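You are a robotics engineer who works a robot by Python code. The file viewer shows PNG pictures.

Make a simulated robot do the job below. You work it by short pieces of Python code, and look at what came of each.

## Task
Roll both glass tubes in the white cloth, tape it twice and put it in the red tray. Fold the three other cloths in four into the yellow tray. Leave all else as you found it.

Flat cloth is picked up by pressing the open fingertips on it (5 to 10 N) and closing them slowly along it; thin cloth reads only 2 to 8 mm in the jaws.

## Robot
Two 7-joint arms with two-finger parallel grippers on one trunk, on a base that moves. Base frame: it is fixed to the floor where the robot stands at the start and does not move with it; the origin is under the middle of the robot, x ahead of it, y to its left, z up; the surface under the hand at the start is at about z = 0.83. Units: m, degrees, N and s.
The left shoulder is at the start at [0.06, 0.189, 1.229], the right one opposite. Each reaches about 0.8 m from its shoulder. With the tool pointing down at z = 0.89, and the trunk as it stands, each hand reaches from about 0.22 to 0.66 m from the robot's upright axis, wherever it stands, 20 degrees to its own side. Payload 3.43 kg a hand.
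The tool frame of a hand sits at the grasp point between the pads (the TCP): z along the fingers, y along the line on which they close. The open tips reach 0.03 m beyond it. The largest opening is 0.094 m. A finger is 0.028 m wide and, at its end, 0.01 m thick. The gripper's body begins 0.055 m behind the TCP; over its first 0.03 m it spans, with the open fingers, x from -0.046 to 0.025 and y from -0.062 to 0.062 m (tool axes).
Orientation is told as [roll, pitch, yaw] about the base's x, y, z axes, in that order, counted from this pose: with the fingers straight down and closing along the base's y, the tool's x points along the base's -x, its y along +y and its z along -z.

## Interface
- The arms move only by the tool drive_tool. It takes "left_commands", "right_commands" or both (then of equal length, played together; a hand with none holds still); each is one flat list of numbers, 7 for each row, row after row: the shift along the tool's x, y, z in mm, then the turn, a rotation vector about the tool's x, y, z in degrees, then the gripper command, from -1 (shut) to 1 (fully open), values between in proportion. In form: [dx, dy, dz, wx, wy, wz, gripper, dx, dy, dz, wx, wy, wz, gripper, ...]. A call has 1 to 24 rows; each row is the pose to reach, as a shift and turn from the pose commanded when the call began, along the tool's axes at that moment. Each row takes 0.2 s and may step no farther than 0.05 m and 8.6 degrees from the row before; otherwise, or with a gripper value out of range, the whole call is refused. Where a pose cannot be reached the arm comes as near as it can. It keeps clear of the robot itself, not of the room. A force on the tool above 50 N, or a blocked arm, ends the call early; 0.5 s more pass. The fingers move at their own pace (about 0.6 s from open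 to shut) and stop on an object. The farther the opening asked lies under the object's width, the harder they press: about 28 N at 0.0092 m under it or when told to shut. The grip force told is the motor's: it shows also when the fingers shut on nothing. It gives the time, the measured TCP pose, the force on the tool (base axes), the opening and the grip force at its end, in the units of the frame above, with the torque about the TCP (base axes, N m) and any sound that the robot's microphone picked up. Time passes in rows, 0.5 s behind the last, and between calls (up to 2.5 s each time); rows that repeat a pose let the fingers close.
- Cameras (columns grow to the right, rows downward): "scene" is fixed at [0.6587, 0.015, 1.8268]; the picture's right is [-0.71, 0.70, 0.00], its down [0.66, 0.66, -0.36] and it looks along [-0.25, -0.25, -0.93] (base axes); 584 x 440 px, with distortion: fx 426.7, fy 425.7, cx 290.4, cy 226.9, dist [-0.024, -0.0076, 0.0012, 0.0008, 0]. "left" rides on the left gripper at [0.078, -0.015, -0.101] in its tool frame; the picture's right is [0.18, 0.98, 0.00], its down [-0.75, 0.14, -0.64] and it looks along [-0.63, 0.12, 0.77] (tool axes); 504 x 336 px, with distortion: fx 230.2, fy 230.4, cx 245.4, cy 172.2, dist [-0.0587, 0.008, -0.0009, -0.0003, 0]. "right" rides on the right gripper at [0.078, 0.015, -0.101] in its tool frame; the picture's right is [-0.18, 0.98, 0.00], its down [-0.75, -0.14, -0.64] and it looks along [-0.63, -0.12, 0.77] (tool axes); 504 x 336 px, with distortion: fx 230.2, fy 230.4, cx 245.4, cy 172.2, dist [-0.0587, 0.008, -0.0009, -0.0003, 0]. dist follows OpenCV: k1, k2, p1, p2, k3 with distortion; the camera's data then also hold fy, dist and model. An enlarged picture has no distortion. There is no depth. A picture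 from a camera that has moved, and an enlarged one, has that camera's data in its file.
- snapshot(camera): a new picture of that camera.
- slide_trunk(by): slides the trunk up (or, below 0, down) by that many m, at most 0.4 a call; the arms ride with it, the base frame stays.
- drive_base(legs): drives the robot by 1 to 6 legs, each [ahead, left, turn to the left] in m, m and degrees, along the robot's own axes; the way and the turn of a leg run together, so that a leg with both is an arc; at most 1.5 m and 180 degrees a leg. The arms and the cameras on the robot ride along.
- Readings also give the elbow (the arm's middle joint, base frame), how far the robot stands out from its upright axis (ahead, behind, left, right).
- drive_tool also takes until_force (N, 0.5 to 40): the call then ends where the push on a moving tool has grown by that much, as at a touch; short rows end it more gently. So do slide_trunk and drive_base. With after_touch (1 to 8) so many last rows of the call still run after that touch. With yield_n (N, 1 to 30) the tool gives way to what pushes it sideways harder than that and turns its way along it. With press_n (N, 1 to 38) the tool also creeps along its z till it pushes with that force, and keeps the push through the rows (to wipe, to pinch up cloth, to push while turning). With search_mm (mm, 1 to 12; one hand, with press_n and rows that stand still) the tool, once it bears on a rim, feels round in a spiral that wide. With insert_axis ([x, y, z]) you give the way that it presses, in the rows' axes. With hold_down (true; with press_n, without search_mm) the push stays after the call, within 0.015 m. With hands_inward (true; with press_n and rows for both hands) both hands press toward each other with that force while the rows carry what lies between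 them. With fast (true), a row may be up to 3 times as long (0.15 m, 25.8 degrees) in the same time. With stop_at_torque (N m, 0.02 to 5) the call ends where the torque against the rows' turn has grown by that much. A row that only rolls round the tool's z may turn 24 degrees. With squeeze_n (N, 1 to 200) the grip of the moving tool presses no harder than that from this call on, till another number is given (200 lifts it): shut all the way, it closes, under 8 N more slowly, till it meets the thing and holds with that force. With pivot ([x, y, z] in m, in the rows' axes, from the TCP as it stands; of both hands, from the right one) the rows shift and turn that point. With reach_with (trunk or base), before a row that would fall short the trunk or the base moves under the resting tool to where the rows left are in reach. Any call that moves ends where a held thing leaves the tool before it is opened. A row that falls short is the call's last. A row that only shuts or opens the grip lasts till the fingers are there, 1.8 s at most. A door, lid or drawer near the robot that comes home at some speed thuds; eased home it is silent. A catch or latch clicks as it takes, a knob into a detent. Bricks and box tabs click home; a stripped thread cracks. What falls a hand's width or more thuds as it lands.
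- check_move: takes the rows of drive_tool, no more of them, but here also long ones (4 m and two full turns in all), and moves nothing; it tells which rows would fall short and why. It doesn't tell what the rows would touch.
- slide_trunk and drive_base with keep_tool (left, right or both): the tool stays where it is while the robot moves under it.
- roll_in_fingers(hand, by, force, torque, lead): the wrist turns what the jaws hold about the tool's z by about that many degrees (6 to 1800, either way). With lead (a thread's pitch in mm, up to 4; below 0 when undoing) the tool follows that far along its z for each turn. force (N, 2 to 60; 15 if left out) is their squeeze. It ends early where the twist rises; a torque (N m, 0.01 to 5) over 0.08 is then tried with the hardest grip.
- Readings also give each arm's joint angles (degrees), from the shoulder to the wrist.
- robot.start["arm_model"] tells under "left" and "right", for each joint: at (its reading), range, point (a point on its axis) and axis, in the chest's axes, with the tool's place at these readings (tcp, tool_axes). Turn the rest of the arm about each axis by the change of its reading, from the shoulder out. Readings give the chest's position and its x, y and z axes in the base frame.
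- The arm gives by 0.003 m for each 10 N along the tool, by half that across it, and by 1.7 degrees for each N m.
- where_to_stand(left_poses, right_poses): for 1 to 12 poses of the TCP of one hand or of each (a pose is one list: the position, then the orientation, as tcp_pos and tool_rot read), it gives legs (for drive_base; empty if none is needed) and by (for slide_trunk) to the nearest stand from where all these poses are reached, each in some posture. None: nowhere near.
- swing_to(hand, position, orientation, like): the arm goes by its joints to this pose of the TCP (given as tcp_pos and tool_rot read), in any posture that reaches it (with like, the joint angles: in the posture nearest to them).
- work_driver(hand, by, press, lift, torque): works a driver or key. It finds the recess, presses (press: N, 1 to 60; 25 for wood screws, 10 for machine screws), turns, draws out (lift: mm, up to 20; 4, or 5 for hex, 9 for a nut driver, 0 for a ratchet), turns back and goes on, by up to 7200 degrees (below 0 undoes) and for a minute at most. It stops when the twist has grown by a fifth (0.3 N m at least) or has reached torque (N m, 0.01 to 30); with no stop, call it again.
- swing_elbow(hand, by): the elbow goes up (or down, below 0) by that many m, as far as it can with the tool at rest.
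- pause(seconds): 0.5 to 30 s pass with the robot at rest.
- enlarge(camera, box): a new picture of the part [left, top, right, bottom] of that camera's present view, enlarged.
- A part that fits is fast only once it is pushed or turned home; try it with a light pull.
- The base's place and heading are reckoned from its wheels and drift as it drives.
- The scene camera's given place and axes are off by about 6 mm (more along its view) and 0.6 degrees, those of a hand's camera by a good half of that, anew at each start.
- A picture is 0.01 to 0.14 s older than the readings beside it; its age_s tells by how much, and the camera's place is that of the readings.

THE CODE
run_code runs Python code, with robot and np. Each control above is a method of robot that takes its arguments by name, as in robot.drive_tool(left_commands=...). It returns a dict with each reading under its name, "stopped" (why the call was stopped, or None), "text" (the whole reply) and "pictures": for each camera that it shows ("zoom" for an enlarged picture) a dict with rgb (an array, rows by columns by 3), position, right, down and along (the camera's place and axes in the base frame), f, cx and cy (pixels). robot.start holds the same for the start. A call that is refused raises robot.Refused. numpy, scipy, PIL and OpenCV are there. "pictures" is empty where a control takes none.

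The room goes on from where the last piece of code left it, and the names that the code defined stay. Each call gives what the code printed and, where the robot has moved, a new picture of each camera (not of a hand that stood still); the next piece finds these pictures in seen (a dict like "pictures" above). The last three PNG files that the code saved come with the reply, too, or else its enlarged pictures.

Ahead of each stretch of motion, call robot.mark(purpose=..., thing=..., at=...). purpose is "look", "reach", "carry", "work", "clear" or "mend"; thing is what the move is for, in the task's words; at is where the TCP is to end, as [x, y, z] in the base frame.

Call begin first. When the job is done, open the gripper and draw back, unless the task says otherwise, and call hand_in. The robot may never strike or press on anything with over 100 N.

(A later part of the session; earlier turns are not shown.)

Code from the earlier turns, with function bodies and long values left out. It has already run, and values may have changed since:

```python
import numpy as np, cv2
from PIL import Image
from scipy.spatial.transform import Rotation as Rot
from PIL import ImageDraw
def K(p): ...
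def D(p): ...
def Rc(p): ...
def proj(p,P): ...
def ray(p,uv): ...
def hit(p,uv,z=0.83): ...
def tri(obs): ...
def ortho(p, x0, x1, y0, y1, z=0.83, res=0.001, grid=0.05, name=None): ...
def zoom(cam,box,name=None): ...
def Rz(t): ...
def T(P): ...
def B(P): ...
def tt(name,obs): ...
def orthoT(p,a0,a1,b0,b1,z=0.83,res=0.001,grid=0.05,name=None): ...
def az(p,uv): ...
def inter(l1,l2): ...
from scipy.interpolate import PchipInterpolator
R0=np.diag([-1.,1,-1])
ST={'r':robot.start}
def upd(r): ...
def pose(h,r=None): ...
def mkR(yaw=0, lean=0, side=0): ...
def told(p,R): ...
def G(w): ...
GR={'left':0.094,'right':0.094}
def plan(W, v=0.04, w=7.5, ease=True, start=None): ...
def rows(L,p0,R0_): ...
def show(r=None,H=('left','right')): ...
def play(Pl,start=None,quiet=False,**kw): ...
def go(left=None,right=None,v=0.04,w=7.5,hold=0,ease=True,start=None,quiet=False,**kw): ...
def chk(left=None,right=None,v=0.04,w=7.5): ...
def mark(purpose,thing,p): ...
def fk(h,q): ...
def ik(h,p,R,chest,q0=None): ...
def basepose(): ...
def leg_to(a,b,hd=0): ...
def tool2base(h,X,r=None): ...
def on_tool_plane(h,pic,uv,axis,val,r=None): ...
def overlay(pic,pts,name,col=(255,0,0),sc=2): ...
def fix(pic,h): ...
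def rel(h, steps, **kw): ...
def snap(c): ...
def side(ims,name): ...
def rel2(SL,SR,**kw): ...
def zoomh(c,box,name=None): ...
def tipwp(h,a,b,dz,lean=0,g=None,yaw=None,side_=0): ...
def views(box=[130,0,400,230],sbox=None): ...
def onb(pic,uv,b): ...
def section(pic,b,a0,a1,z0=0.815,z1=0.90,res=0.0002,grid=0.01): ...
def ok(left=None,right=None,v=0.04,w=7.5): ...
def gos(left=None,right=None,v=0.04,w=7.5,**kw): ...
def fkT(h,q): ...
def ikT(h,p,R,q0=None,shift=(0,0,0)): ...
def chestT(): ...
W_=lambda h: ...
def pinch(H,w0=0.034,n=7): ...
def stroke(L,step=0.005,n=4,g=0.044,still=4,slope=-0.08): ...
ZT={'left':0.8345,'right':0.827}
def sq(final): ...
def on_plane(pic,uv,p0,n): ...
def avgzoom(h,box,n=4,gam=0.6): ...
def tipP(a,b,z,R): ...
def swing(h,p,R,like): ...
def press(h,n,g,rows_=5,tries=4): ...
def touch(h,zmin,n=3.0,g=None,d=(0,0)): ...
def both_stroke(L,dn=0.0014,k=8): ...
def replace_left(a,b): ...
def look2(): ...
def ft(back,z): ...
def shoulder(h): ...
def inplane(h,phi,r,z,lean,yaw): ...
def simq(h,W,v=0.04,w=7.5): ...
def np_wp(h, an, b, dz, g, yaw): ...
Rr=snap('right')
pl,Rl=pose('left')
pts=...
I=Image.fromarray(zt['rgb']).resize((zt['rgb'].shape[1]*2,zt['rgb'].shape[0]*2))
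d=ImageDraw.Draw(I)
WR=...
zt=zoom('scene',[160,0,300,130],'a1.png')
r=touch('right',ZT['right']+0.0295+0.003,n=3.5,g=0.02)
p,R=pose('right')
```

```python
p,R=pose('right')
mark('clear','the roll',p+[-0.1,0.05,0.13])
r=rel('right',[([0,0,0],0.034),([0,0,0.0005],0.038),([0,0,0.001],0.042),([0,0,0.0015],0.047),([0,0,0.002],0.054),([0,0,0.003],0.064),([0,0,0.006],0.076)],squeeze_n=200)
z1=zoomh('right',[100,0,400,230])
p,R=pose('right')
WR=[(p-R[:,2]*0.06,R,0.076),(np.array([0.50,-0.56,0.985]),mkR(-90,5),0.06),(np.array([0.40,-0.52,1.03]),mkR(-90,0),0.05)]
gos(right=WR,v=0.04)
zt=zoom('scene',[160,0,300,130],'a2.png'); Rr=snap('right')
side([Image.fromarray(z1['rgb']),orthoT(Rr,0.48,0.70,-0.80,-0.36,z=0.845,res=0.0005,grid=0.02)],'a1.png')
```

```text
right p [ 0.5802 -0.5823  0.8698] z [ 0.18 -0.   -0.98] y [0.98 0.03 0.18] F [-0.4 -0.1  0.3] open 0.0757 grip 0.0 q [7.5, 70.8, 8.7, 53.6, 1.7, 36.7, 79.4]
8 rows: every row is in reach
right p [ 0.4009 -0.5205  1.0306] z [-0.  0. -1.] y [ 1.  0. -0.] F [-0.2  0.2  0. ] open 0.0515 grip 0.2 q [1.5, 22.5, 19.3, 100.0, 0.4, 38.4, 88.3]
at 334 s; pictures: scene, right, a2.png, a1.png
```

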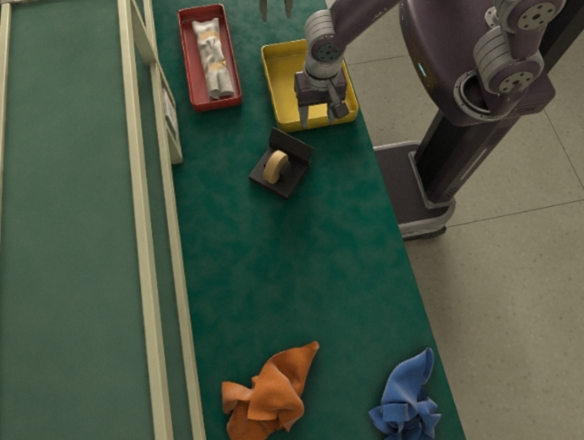

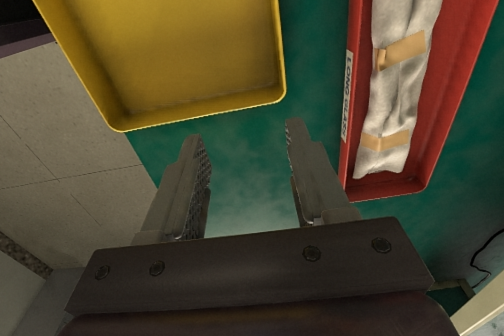

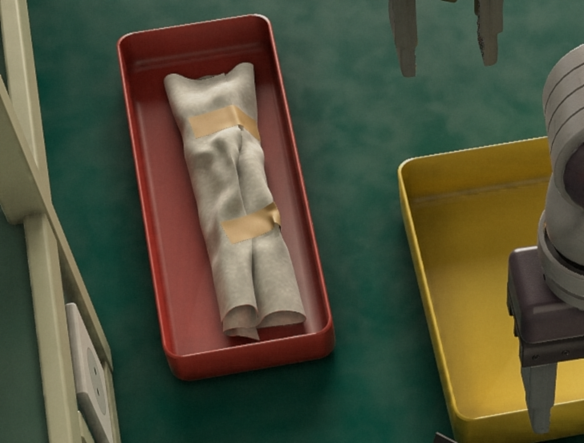

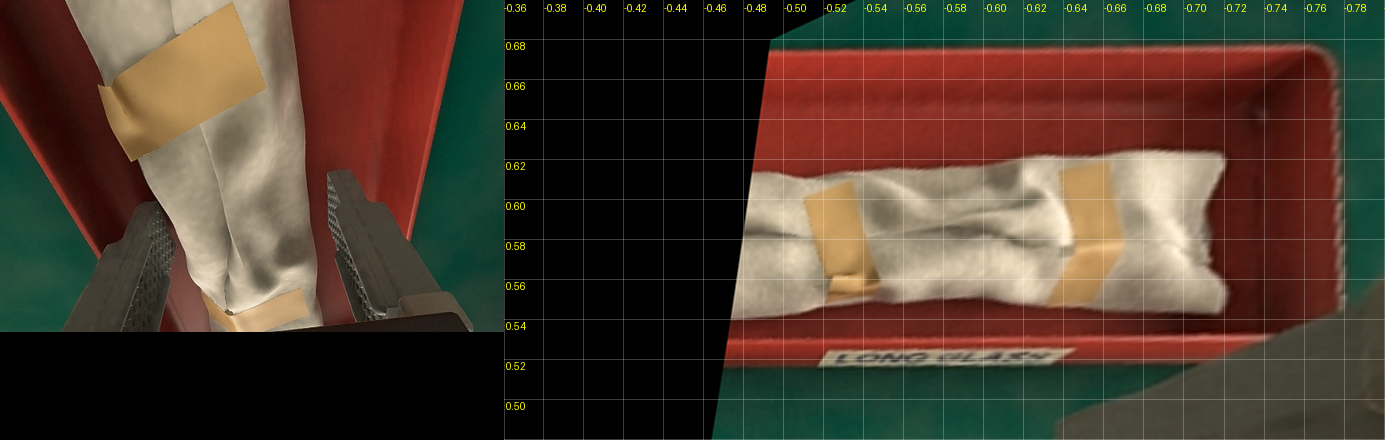

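```python
zo=zoom('scene',[205,330,340,440]); zb=zoom('scene',[345,335,465,440])
Image.fromarray(zo['rgb']).resize((1168,886),Image.LANCZOS).save('a1.png')
Image.fromarray(zb['rgb']).resize((1168,886),Image.LANCZOS).save('a2.png')
S=snap('scene')
orthoT(S,0.18,0.76,-0.25,0.65,z=0.835,res=0.0008,grid=0.05,name='a3.png')
```

```text
at 334 s; pictures: a1.png, a2.png, a3.png
```

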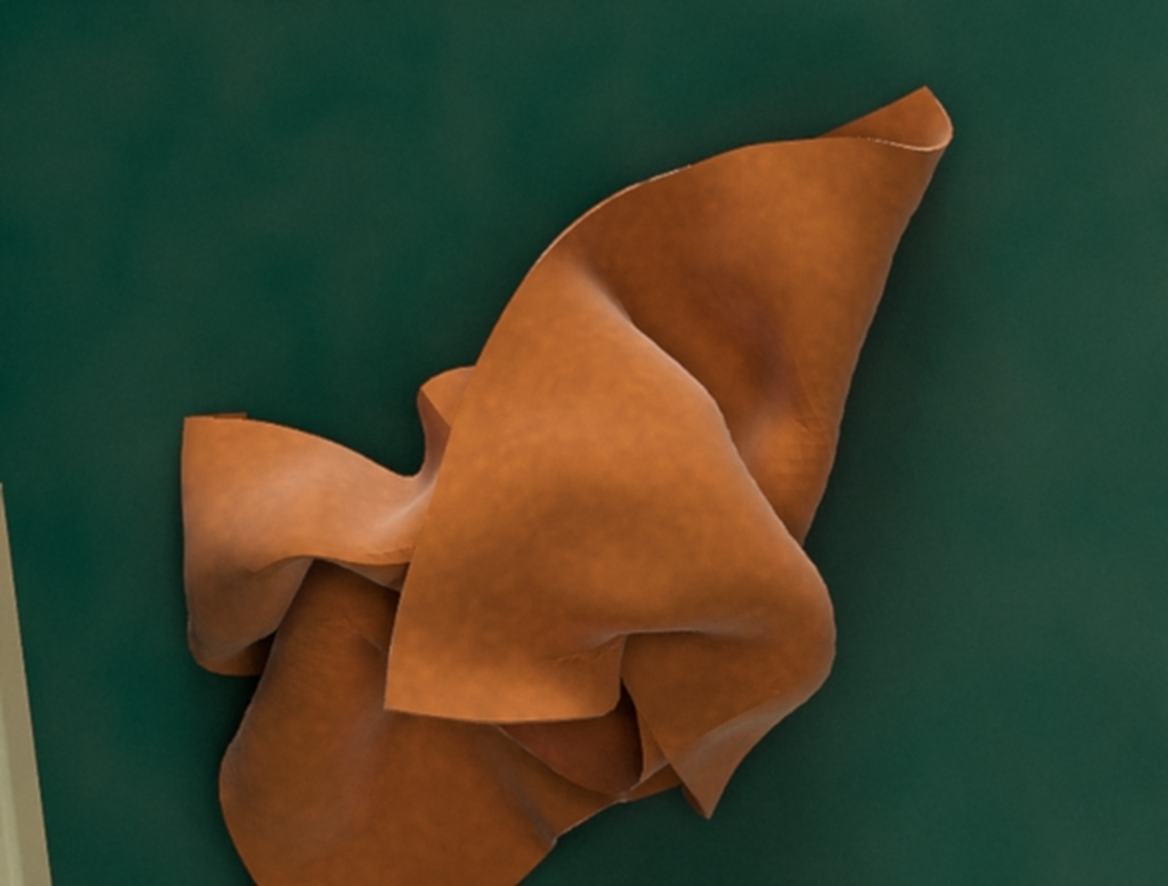

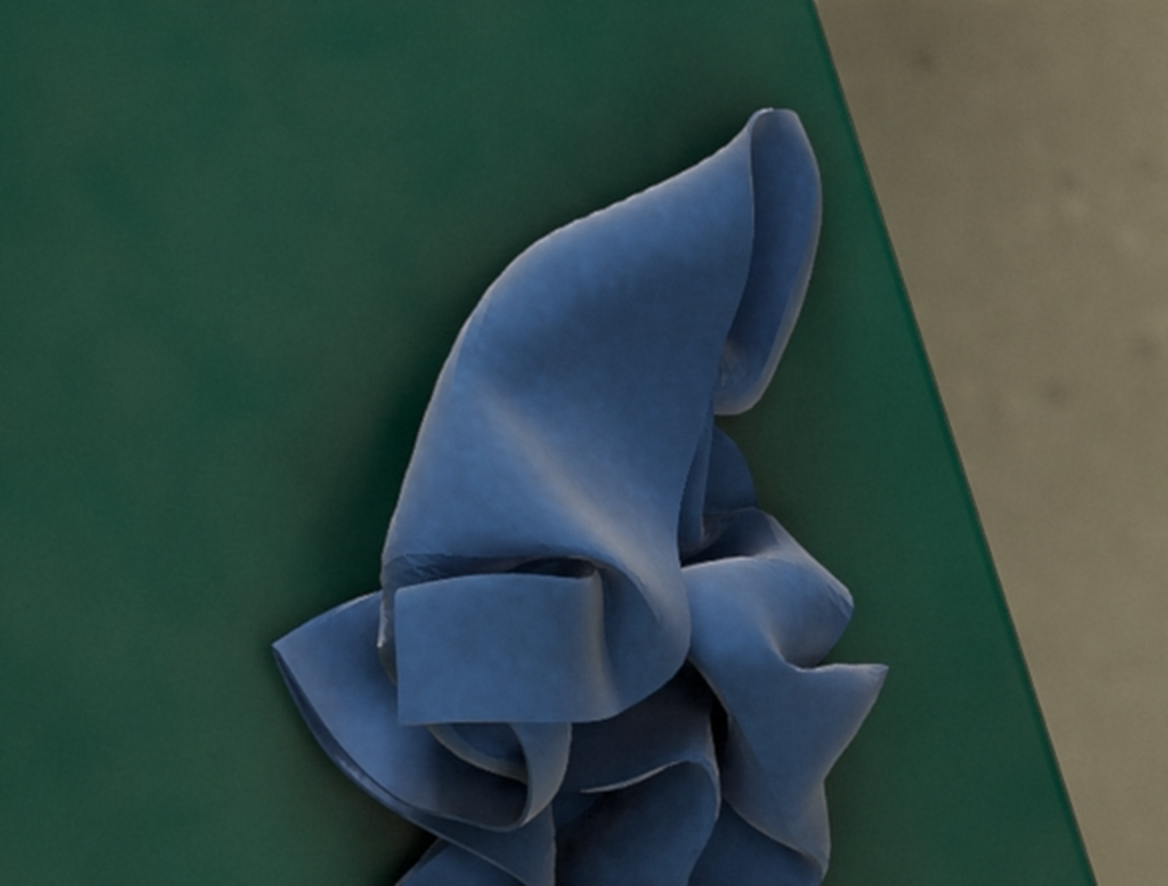

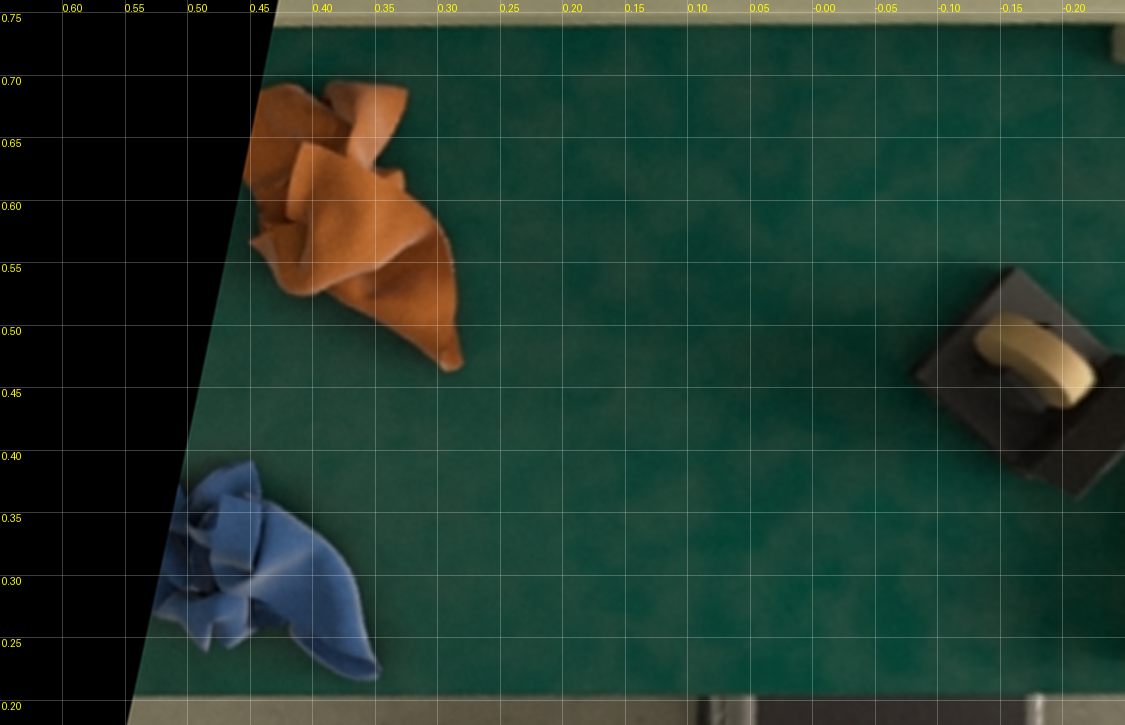

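```python
def RP(h,p,lean,yaw,sh=None):
    s=shoulder(h) if sh is None else sh
    phi=np.degrees(np.arctan2(p[1]-s[1],p[0]-s[0])); return Rz(phi)@mkR(yaw-phi,lean)
def azi(h,p):
    s=shoulder(h); return float(np.degrees(np.arctan2(p[1]-s[1],p[0]-s[0])))
def lyOf(h,p,R):
    phi=azi(h,p); M=Rz(phi).T@R; lean=np.degrees(np.arctan2(M[0,2],-M[2,2]))
    N=(Rot.from_euler('y',lean,degrees=True).as_matrix()@M)@R0.T; psi=np.degrees(np.arctan2(N[1,0],N[0,0])); return lean,psi+phi
def planP(W,v=0.04,w=7.5,ease=True):
    # W: hand -> list of (tip position, lean in the arm's plane, yaw, opening); the tool stays in the arm's plane
    H=list(W); n=len(W[H[0]]); Q={}; E={}
    for h in H:
        p,R=pose(h); tp=p+R[:,2]*0.03; l,y=lyOf(h,tp,R); E[h]=Rot.from_matrix(RP(h,tp,l,y).T@R).as_rotvec(); L=[np.r_[tp,l,y,GR[h]]]
        for wp in W[h]:
            x=L[-1].copy()
            if wp is not None:
                if wp[0] is not None: x[:3]=wp[0]
                for k in (1,2,3):
                    if wp[k] is not None: x[2+k]=wp[k]
            L.append(x)
        Q[h]=np.array(L)
    vs=np.broadcast_to(v,(n,))
    cost=[max(max(np.linalg.norm(Q[h][i+1,:3]-Q[h][i,:3])/vs[i],np.linalg.norm(Q[h][i+1,3:5]-Q[h][i,3:5])/w,abs(Q[h][i+1,5]-Q[h][i,5])/0.035,0.05) for h in H) for i in range(n)]
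    s=np.r_[0,np.cumsum(cost)]; ss=np.linspace(0,s[-1],400); seg=np.clip(np.searchsorted(s,ss[1:])-1,0,n-1); c=np.diff(ss)*0.3; F={}
    def mk(h):
        f=PchipInterpolator(s,Q[h])
        def g(x):
            X=f(x); R=RP(h,X[:3],X[3],X[4])@Rot.from_rotvec(E[h]*max(0,1-x/s[1])).as_matrix(); return X[:3]-R[:,2]*0.03,R,float(X[5])
        return g
    for h in H:
        F[h]=mk(h); A=[F[h](x) for x in ss]; rr=Rot.from_matrix([x[1] for x in A])
        c=np.maximum(c,np.linalg.norm(np.diff([x[0] for x in A],axis=0),axis=1)/vs[seg]); c=np.maximum(c,np.degrees((rr[:-1].inv()*rr[1:]).magnitude())/w)
        c=np.maximum(c,np.abs(np.diff([x[2] for x in A]))/0.035)
    C=np.r_[0,np.cumsum(c)]
    if ease and C[-1]>2: N=int(np.ceil(C[-1]+1.0)); st=np.ones(N); st[0]=0.55; st[-1]=0.45
    else: N=max(1,int(np.ceil(C[-1]))); st=np.ones(N)
    u=np.clip(np.interp(np.cumsum(st)/st.sum()*C[-1],C,ss),0,s[-1])
    return {h:[F[h](x) for x in u] for h in H}
def chkP(Pl):
    N=len(next(iter(Pl.values()))); idx=np.unique(np.linspace(0,N-1,min(N,24)).round().astype(int))
    r=robot.check_move(**{h+'_commands':rows([Pl[h][i] for i in idx],*pose(h)) for h in Pl}); print(N,'rows:',r['text']); return r['text'].strip().startswith('every row is in reach')
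def goP(left=None,right=None,v=0.04,w=7.5,hold=0,dry=False,ease=True,**kw):
    Pl=planP({h:x for h,x in (('left',left),('right',right)) if x is not None},v,w,ease)
    good=chkP(Pl)
    if dry: return Pl
    if not good: raise RuntimeError('not in reach, nothing moved')
    for h in Pl: Pl[h]+=[Pl[h][-1]]*hold
    return play(Pl,**kw)
def tip(h):
    p,R=pose(h); return p+R[:,2]*0.03
s=shoulder('right'); c,A=chestT(); print(s,c)
q=ST['r']['right_joint angles']
for ch in (1.22,1.30):
  print('chest',ch)
  for zt in (0.83,0.97,1.1,1.25):
    line=''
    for r_ in (0.22,0.3,0.4,0.5,0.56,0.62):
        okl=[]
        for ln in (-15,0,15,30,45,60,75,90):
            tp=np.array([s[0]+r_,s[1],zt]); R=RP('right',tp,ln,0); qq,e=ikT('right',tp-R[:,2]*0.03,R,[0,30,25,95,0,40-ln,0],shift=(0,0,ch-c[2]))
            if e<0.5 and abs(qq[4])<20: okl.append(ln)
        line+=f' r{r_}:{(okl[0],okl[-1]) if okl else None}'
    print(zt,line)
```

```text
[ 0.0129 -0.511   1.0857] [-0.046  -0.3233  1.1852]
chest 1.22
0.83  r0.22:(-15, 60) r0.3:(-15, 75) r0.4:(-15, 90) r0.5:(0, 90) r0.56:(15, 90) r0.62:(15, 90)
0.97  r0.22:(-15, 60) r0.3:(-15, 75) r0.4:(-15, 90) r0.5:(0, 90) r0.56:(15, 90) r0.62:(15, 90)
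1.1  r0.22:(-15, 0) r0.3:(0, 90) r0.4:(0, 90) r0.5:(15, 90) r0.56:(15, 90) r0.62:(30, 90)
1.25  r0.22:None r0.3:(30, 30) r0.4:(30, 90) r0.5:(30, 90) r0.56:(30, 90) r0.62:(45, 90)
chest 1.3
0.83  r0.22:(-15, 90) r0.3:(-15, 90) r0.4:(-15, 90) r0.5:(0, 90) r0.56:(15, 90) r0.62:(30, 75)
0.97  r0.22:(-15, 60) r0.3:(-15, 75) r0.4:(-15, 90) r0.5:(0, 90) r0.56:(15, 90) r0.62:(15, 90)
1.1  r0.22:(-15, 60) r0.3:(-15, 75) r0.4:(0, 90) r0.5:(0, 90) r0.56:(15, 90) r0.62:(15, 90)
1.25  r0.22:(0, 0) r0.3:(15, 90) r0.4:(15, 90) r0.5:(15, 90) r0.56:(30, 90) r0.62:(30, 90)
at 334 s; pictures: none, as the robot has not moved
```

```python
mark('reach','the orange cloth',[0.475,0.295,0.865])
r=upd(robot.slide_trunk(by=0.11))
lg=leg_to(-0.04,0.165,0); print(lg)
r=upd(robot.drive_base(legs=[lg])); show(r); print(basepose(),r['chest position'])
S=snap('scene'); L=snap('left'); Rr=snap('right')
side([Image.fromarray(L['rgb']).resize((756,504)),Image.fromarray(Rr['rgb']).resize((756,504))],'a1.png')
orthoT(L,0.18,0.76,0.1,0.65,z=0.84,res=0.0008,grid=0.05,name='a2.png')
```

```text
[0.008877110811498829, 0.48937123347284184, -0.5622638191260165]
left p [0.3869 0.3277 1.1861] z [ 0.  0. -1.] y [ 1.   -0.01  0.  ] F [-0.6  0.2  0.3] open 0.0493 grip 0.0 q [-5.4, 14.8, 16.1, 106.5, -0.2, 42.5, -84.8]
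right p [ 0.4127 -0.0264  1.1407] z [-0.01  0.01 -1.  ] y [ 1.   -0.   -0.01] F [-0.4  0.   0. ] open 0.0515 grip 0.0 q [1.6, 23.0, 18.5, 100.5, 0.5, 38.3, 88.2]
(array([-0.0374,  0.1711]), np.float64(-0.23773618087398773)) [0.0668, 0.1633, 1.2954]
at 339 s; pictures: scene, right, left, a1.png, a2.png
```

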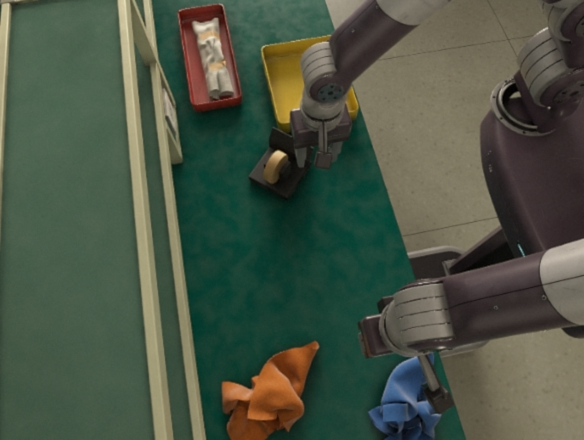

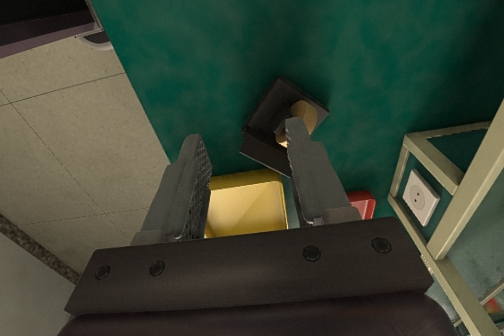

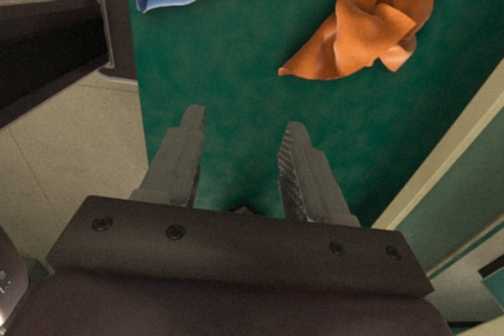

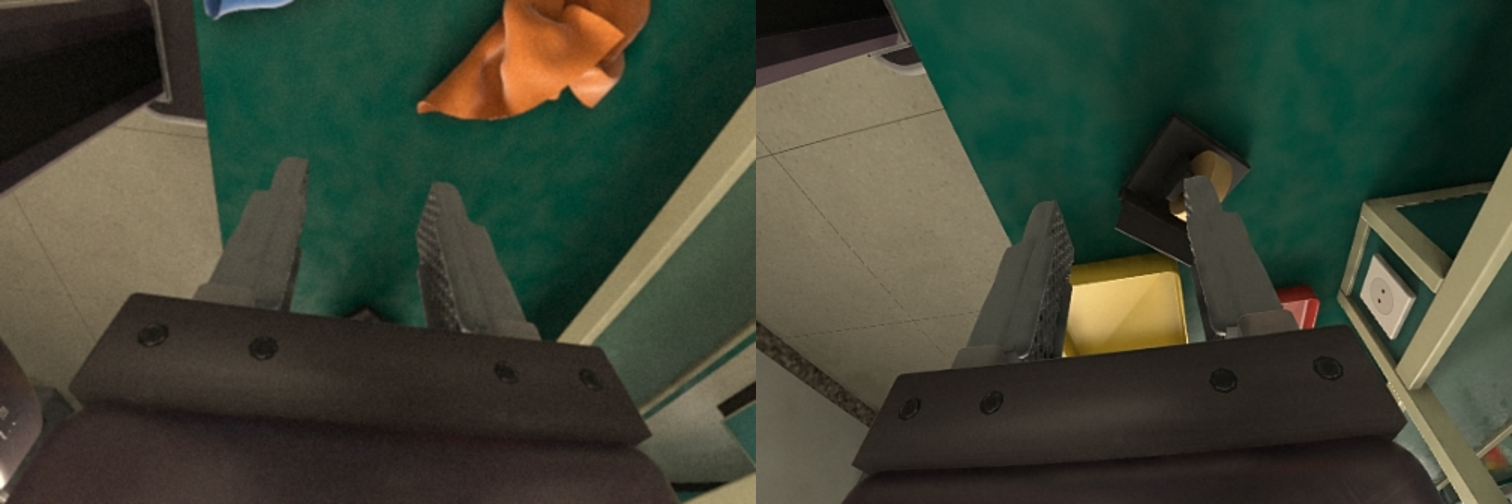

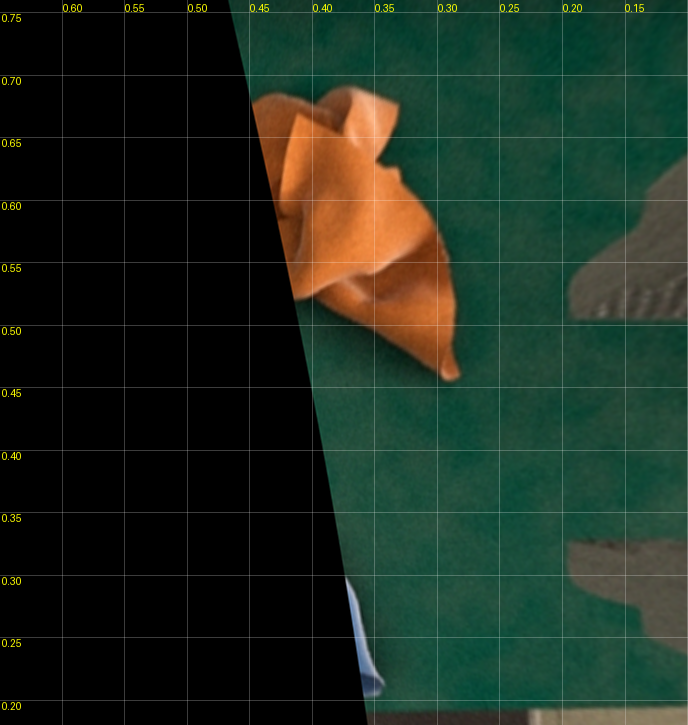

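```python
W=[((0.455,0.30,0.92),0,-120,0.055),((0.470,0.298,0.86),0,-126,0.055)]
mark('reach','the orange cloth',[0.470,0.298,0.866])
goP(left=W,v=[0.045,0.03])
zl=zoomh('left',[100,0,400,230])
side([Image.fromarray(zl['rgb']).resize((756,504)),orthoT(zl,0.41,0.54,0.24,0.37,z=0.84,res=0.00026,grid=0.01)],'a1.png')
```

```text
9 rows: every row is in reach
left p [0.4694 0.2975 0.8905] z [-0.  0. -1.] y [ 0.81 -0.59 -0.  ] F [-0.8 -0.   0.3] open 0.0552 grip 0.0 q [-8.1, 66.7, 20.9, 68.8, -0.2, 23.5, -117.7]
at 342 s; pictures: scene, left, a1.png
```

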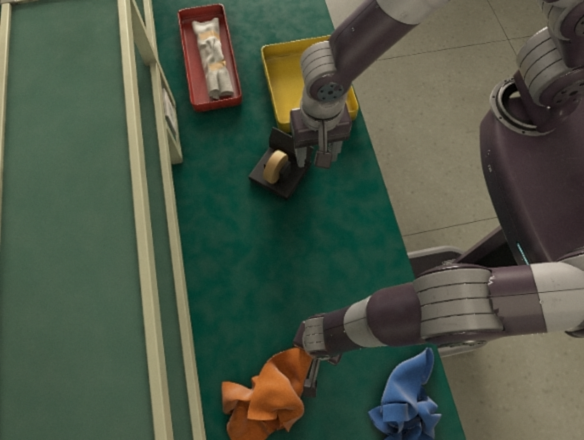

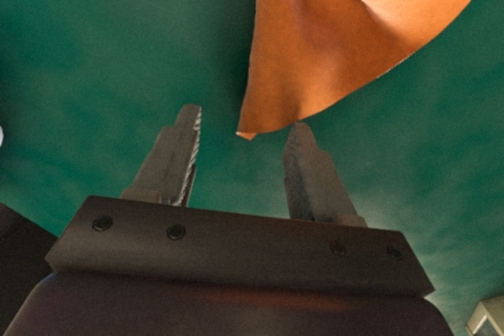

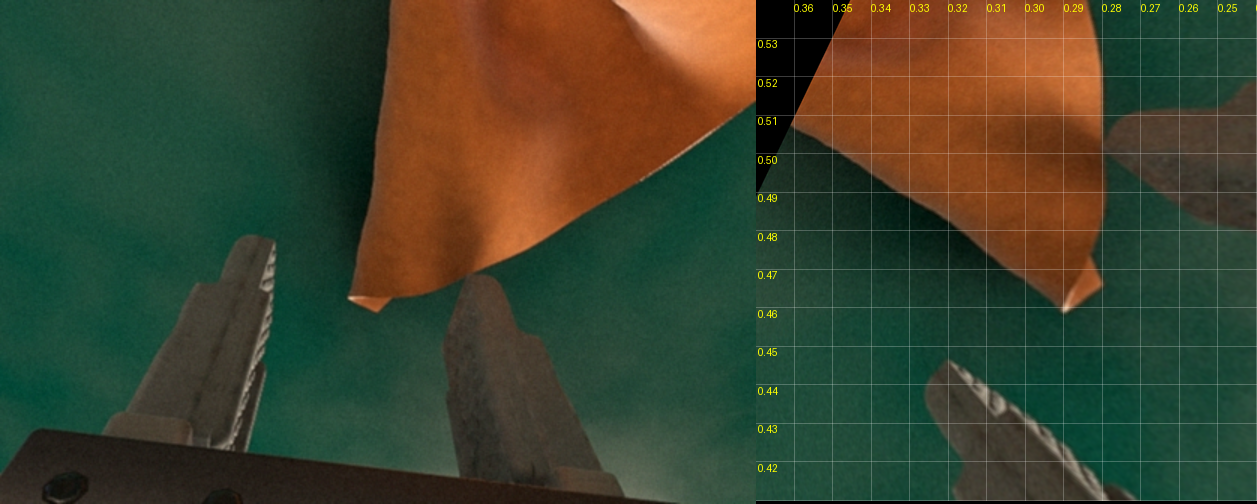

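```python
rel('left',[([0.001,-0.001,-0.016],0.055)])
r=touch('left',ZT['left']+0.03-0.006,n=3.5)
print('tip z',tip('left')[2])
r=rel('left',[([0,0,0],w) for w in (0.045,0.035,0.025,0.016,0.008,0,0)])
zl=zoomh('left',[130,0,400,200],'a1.png')
```

```text
left p [0.4714 0.2965 0.8734] z [-0.  0. -1.] y [ 0.81 -0.59 -0.  ] F [-0.4  0.1  0.6] open 0.0552 grip 0.1 q [-8.2, 70.1, 20.3, 65.9, -0.3, 23.6, -117.4]
left p [0.4713 0.2961 0.8656] z [ 0.  0. -1.] y [ 0.81 -0.59  0.  ] F [-0.6 -0.   1.3] open 0.0552 grip 0.1 q [-8.2, 71.6, 20.2, 64.8, -0.3, 23.2, -117.4]
STOPPED stopped in row 5 (left hand): the force on the tool changed by as much as was asked; the commanded pose now lies on the row's line, as far along as the tool got
tip z 0.8356000456926014
left p [0.4712 0.2966 0.8657] z [ 0.  0. -1.] y [ 0.81 -0.59  0.  ] F [-0.6 -0.4  1.2] open 0.0022 grip 9.0 q [-8.1, 71.7, 20.2, 64.7, 0.0, 23.5, -117.8]
at 349 s; pictures: scene, left, a1.png
```

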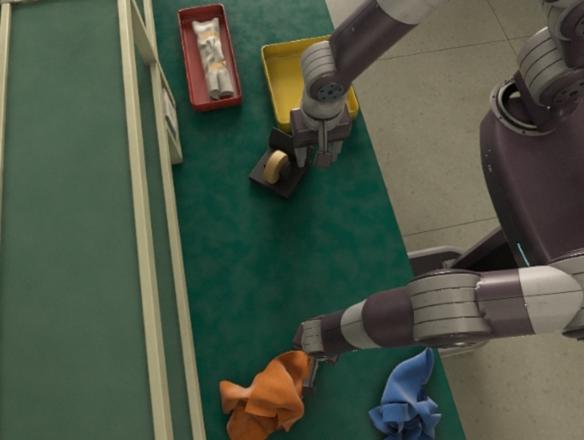

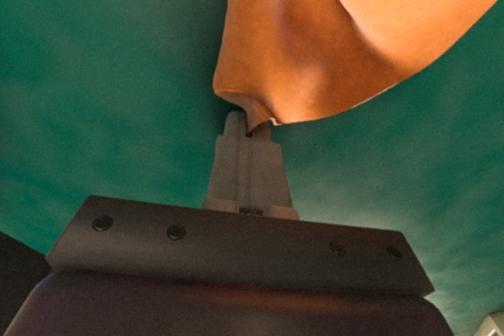

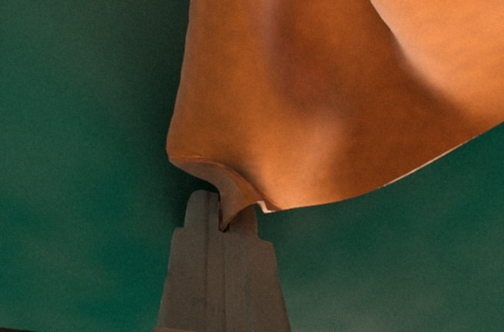

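```python
WL=[((0.485,0.305,0.90),0,-126,0.0),((0.51,0.30,1.05),8,-120,0.0),((0.505,0.26,1.19),18,-110,0),((0.50,0.22,1.25),24,-100,0)]
WR=[None,((0.38,0.0,1.07),15,-55,0.06),((0.34,0.06,1.0),40,-10,0.07),((0.30,0.11,0.96),60,24,0.07)]
mark('work','lift the orange cloth to let it hang',[0.49,0.22,1.275])
goP(left=WL,right=WR,v=[0.03,0.04,0.04,0.035],squeeze_n=200)
S=snap('scene'); Rr=snap('right')
zs=zoom('scene',[230,220,390,380],'a2.png')
Image.fromarray(Rr['rgb']).resize((1008,672)).save('a1.png')
```

```text
21 rows: right hand would fall short: row 18, 19, 20, 21 (row 18: the arm would meet the robot's body; short by 0.013 m and 6.0 degrees; the last pose is in reach with the trunk moved by 0.1 m; with reach_with the robot looks for a place from which the rows are in reach)
Traceback (most recent call last):
  File "code153", line 4, in <module>
    goP(left=WL,right=WR,v=[0.03,0.04,0.04,0.035],squeeze_n=200)
    ~~~^^^^^^^^^^^^^^^^^^^^^^^^^^^^^^^^^^^^^^^^^^^^^^^^^^^^^^^^^
  File "code149", line 46, in goP
    if not good: raise RuntimeError('not in reach, nothing moved')
                 ^^^^^^^^^^^^^^^^^^^^^^^^^^^^^^^^^^^^^^^^^^^^^^^^^
RuntimeError: not in reach, nothing moved
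at 349 s; pictures: scene
```

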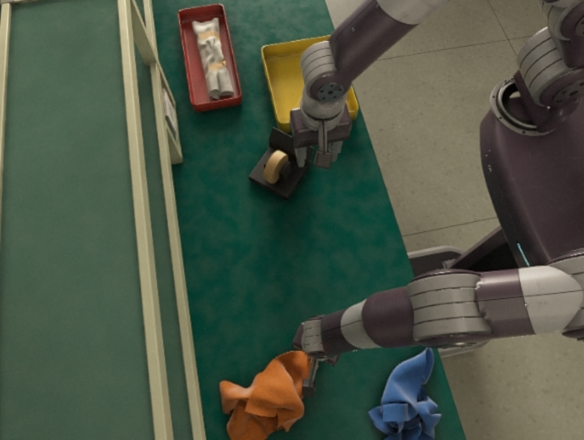

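```python
WL=[((0.485,0.305,0.90),0,-126,0.0),((0.515,0.30,1.05),10,-120,0.0),((0.53,0.26,1.19),22,-110,0),((0.535,0.225,1.25),28,-100,0)]
WR=[None,((0.39,0.0,1.07),15,-55,0.06),((0.37,0.06,1.0),38,-10,0.07),((0.35,0.12,0.955),55,23,0.07)]
mark('work','lift the orange cloth to let it hang',[0.52,0.225,1.275])
goP(left=WL,right=WR,v=[0.03,0.04,0.04,0.035],squeeze_n=200)
S=snap('scene'); Rr=snap('right')
zs=zoom('scene',[230,220,390,380],'a2.png')
Image.fromarray(Rr['rgb']).resize((1008,672)).save('a1.png')
```

```text
21 rows: every row is in reach
left p [0.5213 0.2284 1.2764] z [ 0.45 -0.12 -0.88] y [ 0.87 -0.14  0.47] F [-0.6  0.2  0. ] open 0.002 grip 27.8 q [-14.9, 18.4, 13.1, 88.5, 0.0, 31.8, -85.0]
right p [0.3275 0.1109 0.9725] z [ 0.76  0.31 -0.57] y [-0.39  0.92 -0.01] F [-0.5  0.   0.5] open 0.0704 grip 0.0 q [-23.4, 35.9, 68.4, 99.9, 0.6, -79.2, -0.3]
at 354 s; pictures: scene, right, left, a2.png, a1.png
```

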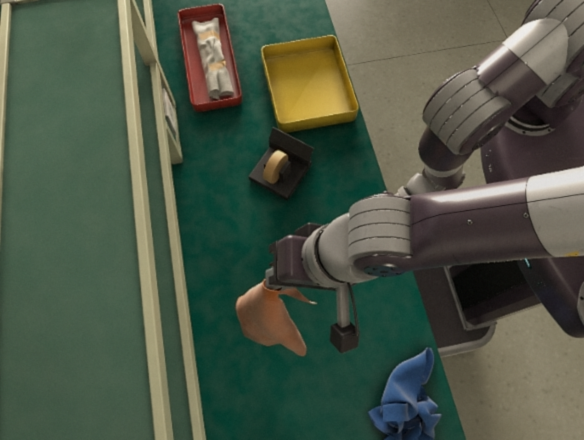

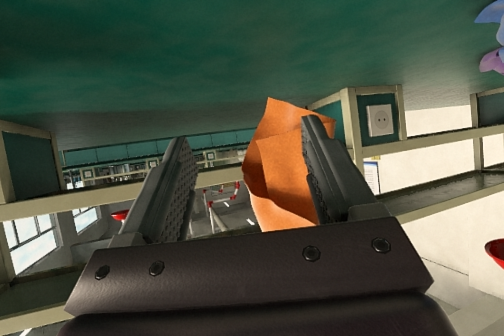

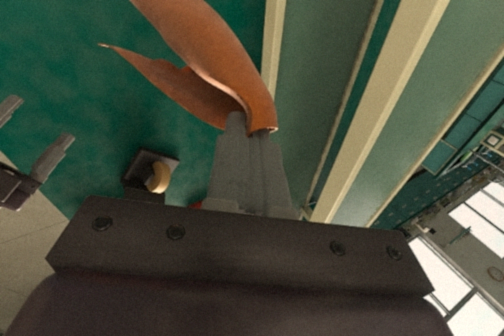

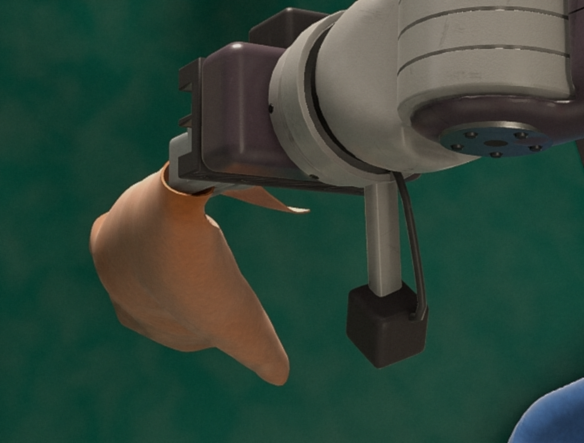

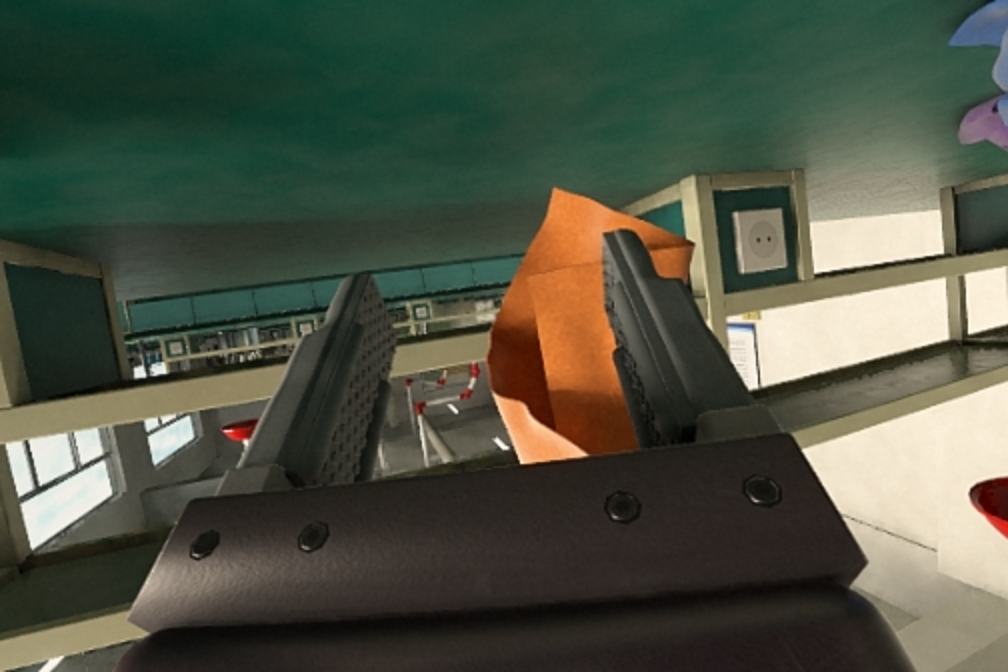

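```python
zs=zoom('scene',[270,270,330,320]); zl=zoomh('left',[80,0,290,140]); zr=zoomh('right',[215,85,380,245])
side([Image.fromarray(zs['rgb']),Image.fromarray(zl['rgb']),Image.fromarray(zr['rgb'])],'a1.png')
Image.fromarray(zr['rgb'][::-1,::-1]).resize((1008,664)).save('a2.png')
```

```text
at 357 s; pictures: a1.png, a2.png
```

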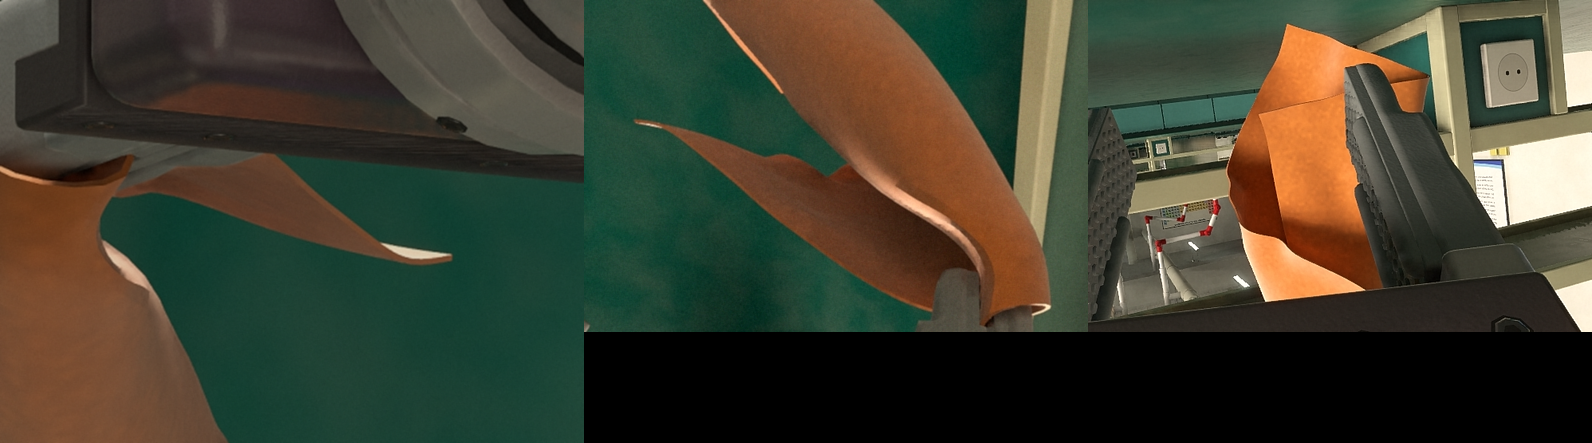

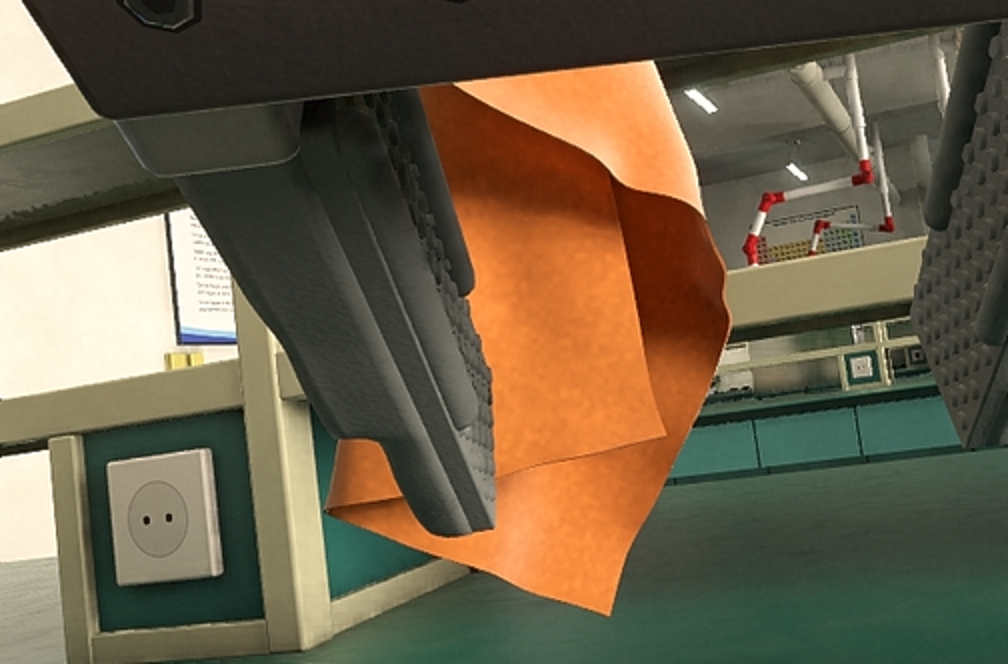

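```python
X1=tt('outer corner',[(zs,(452,257)),(zl,(52,122))])
X2=tt('inner corner',[(zr,(172,113)),(zl,(198,93))])
print('grip',tip('left'),np.linalg.norm(T(X1)-tip('left')),np.linalg.norm(T(X2)-tip('left')))
print(proj(zr,X1), T(zr['position']))
Rr=snap('right'); print(proj(Rr,X1))
# hem points of outer corner: epipolar matches
def hemtri(p1,poly1,p2,poly2,n=6):
    # match points along poly1 with the nearest ray along poly2
    def dens(P,k=200):
        P=np.array(P,float); s=np.r_[0,np.cumsum(np.linalg.norm(np.diff(P,axis=0),axis=1))]; u=np.linspace(0,s[-1],k); return np.c_[np.interp(u,s,P[:,0]),np.interp(u,s,P[:,1])]
    A=dens(poly1,n); Bq=dens(poly2)
    for a in A:
        best=min(((np.abs(tri([(p1,a),(p2,b)])[1]).sum(),i) for i,b in enumerate(Bq[::2])))
        print(a.round(),T(tri([(p1,a),(p2,Bq[::2][best[1]])])[0]).round(3),round(best[0],1))
print('lower hem'); hemtri(zs,[(452,257),(382,243),(275,155)],zl,[(52,122),(110,135),(178,157),(205,153),(245,175)],4)
print('upper hem'); hemtri(zs,[(452,260),(400,262),(150,192),(120,195)],zl,[(52,124),(80,128),(150,185),(250,258),(350,313)],5)
```

```text
outer corner [0.4592 0.2283 1.0543] [array([ 20.1, -10.3]), array([ 9.4, -4.1])]
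inner corner [0.5402 0.201  0.9426] [array([ 0.2, -0.1]), array([0.1, 0.3])]
grip [0.5349 0.2247 1.2499] 0.20976105208214418 0.3083040332246005
[281.2736 270.7401] [0.2047 0.0739 0.9634]
[313.3389 216.5563]
lower hem
[452. 257.] [0.469 0.239 1.109] 0.9
[383. 243.] [0.482 0.234 1.109] 0.9
[329. 199.] [0.485 0.21  1.041] 0.8
[275. 155.] [0.488 0.178 0.95 ] 0.4
upper hem
[452. 260.] [0.476 0.252 1.173] 0.3
[368. 253.] [0.501 0.271 1.299] 0.3
[286. 230.] [0.509 0.261 1.285] 42.2
[203. 207.] [0.517 0.251 1.27 ] 80.4
[120. 195.] [0.526 0.241 1.255] 126.3
at 358 s; pictures: none, as the robot has not moved
```

```python
for z in (1.05,1.02,1.0,0.98,0.96,0.94):
    X=hit(zl,(52,122),z); Xs=hit(zs,(452,257),z); print(z,T(X).round(3),T(Xs).round(3),round(np.linalg.norm(T(X)-tip('left')),3),proj(zr,X).round(),proj(Rr,X).round())
overlay(zr,[hit(zl,(52,122),z) for z in np.arange(0.92,1.08,0.01)],'a1.png',col=(0,0,255))
```

```text
1.05 [0.454 0.226 1.05 ] [0.463 0.229 1.05 ] 0.216 [281. 267.] [313. 214.]
1.02 [0.452 0.217 1.02 ] [0.46  0.223 1.02 ] 0.245 [264. 222.] [305. 193.]
1.0 [0.451 0.211 1.   ] [0.458 0.22  1.   ] 0.264 [253. 191.] [300. 178.]
0.98 [0.449 0.205 0.98 ] [0.456 0.216 0.98 ] 0.284 [241. 159.] [294. 162.]
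0.96 [0.448 0.199 0.96 ] [0.454 0.212 0.96 ] 0.304 [228. 126.] [287. 145.]
0.94 [0.446 0.193 0.94 ] [0.452 0.209 0.94 ] 0.324 [215.  92.] [281. 129.]
at 358 s; pictures: a1.png
```

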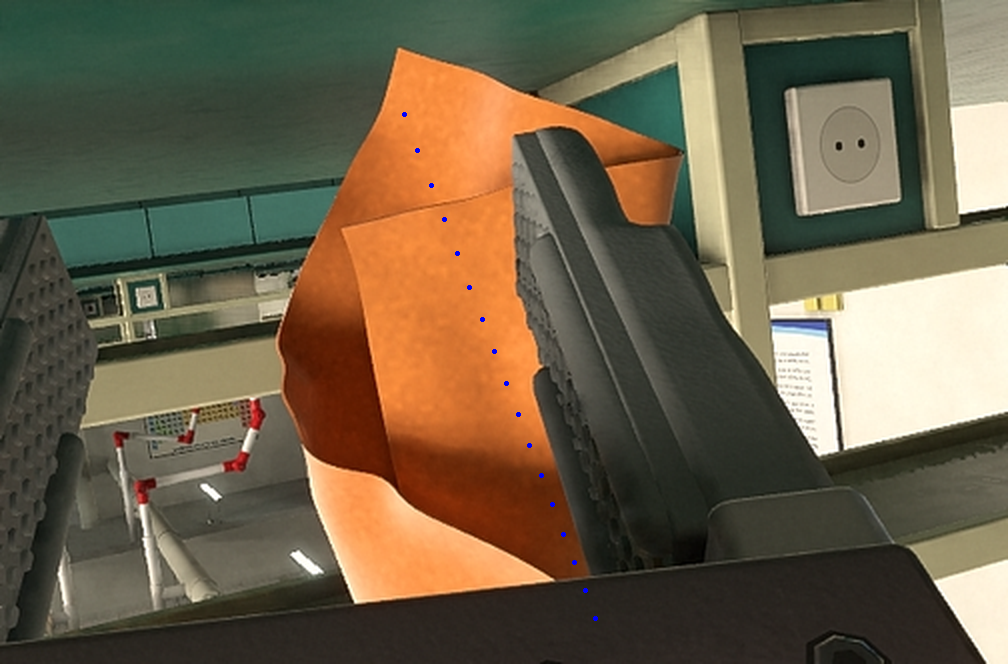

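```python
hemtri(zr,[(278,290),(240,272),(200,247),(190,236),(155,226),(141,195),(140,165)],zl,[(52,122),(110,135),(178,157),(205,153),(245,175)],8)
d=T(ray(zr,(198,24))[0]); o=T(zr['position'])
for t in np.arange(0.3,0.5,0.03): X=o+d*t; print(X.round(3),round(np.linalg.norm(X-tip('left')),3),proj(snap('scene'),B(X)).round() if t<0.31 else '')
zs2=zoom('scene',[225,260,330,365]); zl2=zoomh('left',[60,0,330,150])
side([Image.fromarray(zs2['rgb']),Image.fromarray(zl2['rgb']).resize((756,498))],'a1.png')
```

```text
[278. 290.] [0.465 0.228 1.068] 0.1
[252. 277.] [0.482 0.219 1.062] 0.4
[226. 263.] [0.496 0.208 1.053] 0.8
[201. 248.] [0.516 0.2   1.044] 0.4
[178. 232.] [0.532 0.189 1.032] 0.4
[153. 221.] [0.546 0.175 1.022] 1.8
[141. 194.] [0.547 0.169 1.001] 0.0
[140. 165.] [0.539 0.169 0.978] 0.9
[0.469 0.199 0.896] 0.361 [308. 300.]
[0.496 0.211 0.889] 0.363 
[0.522 0.223 0.882] 0.368 
[0.548 0.236 0.875] 0.375 
[0.575 0.248 0.869] 0.384 
[0.601 0.261 0.862] 0.395 
[0.628 0.273 0.855] 0.408
at 358 s; pictures: a1.png
```

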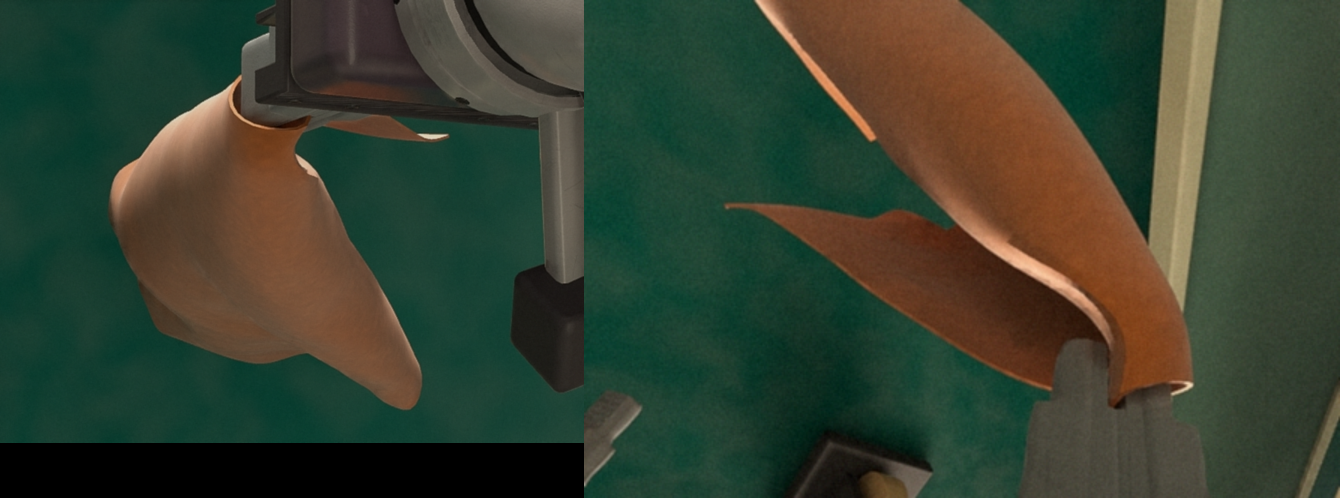

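```python
pl,Rl=pose('left'); tl=tip('left')
R2=Rz(42)@Rl; t2=np.array([0.535,0.19,1.25])
C=t2+Rz(42)@(np.array([0.456,0.232,1.072])-tl); print(C,azi('right',C))
ph=azi('right',C); Rg=RP('right',C,65,ph); pre=C-Rg[:,2]*0.055-Rg[:,0]*0.008
PlR=planP({'right':[(pre,65,ph,0.06)]},v=0.025)['right']
PlL=plan({'left':[(t2-R2[:,2]*0.03,R2,0.0)]},v=0.03,w=6)['left']
def sync(A,Bb):
    n=max(len(A),len(Bb)); return A+[A[-1]]*(n-len(A)),Bb+[Bb[-1]]*(n-len(Bb))
PlL,PlR=sync(PlL,PlR); Pl={'left':PlL,'right':PlR}
if chkP(Pl):
    mark('reach','a corner of the orange cloth',pre)
    play(Pl)
```

```text
[0.4715 0.1427 1.0721] 19.466508663512357
8 rows: every row is in reach
left p [0.5226 0.183  1.276 ] z [ 0.42  0.21 -0.88] y [0.75 0.48 0.47] F [-0.7  0.2  0.2] open 0.002 grip 27.7 q [-28.3, 28.5, 11.4, 73.8, -28.8, 53.3, -14.7]
right p [0.4022 0.1178 1.1142] z [ 0.86  0.3  -0.42] y [-0.33  0.94  0.  ] F [-0.4 -0.   0.4] open 0.0605 grip 0.0 q [-20.1, 13.2, 56.3, 114.4, 0.5, -69.2, 0.1]
at 361 s; pictures: scene, right, left
```

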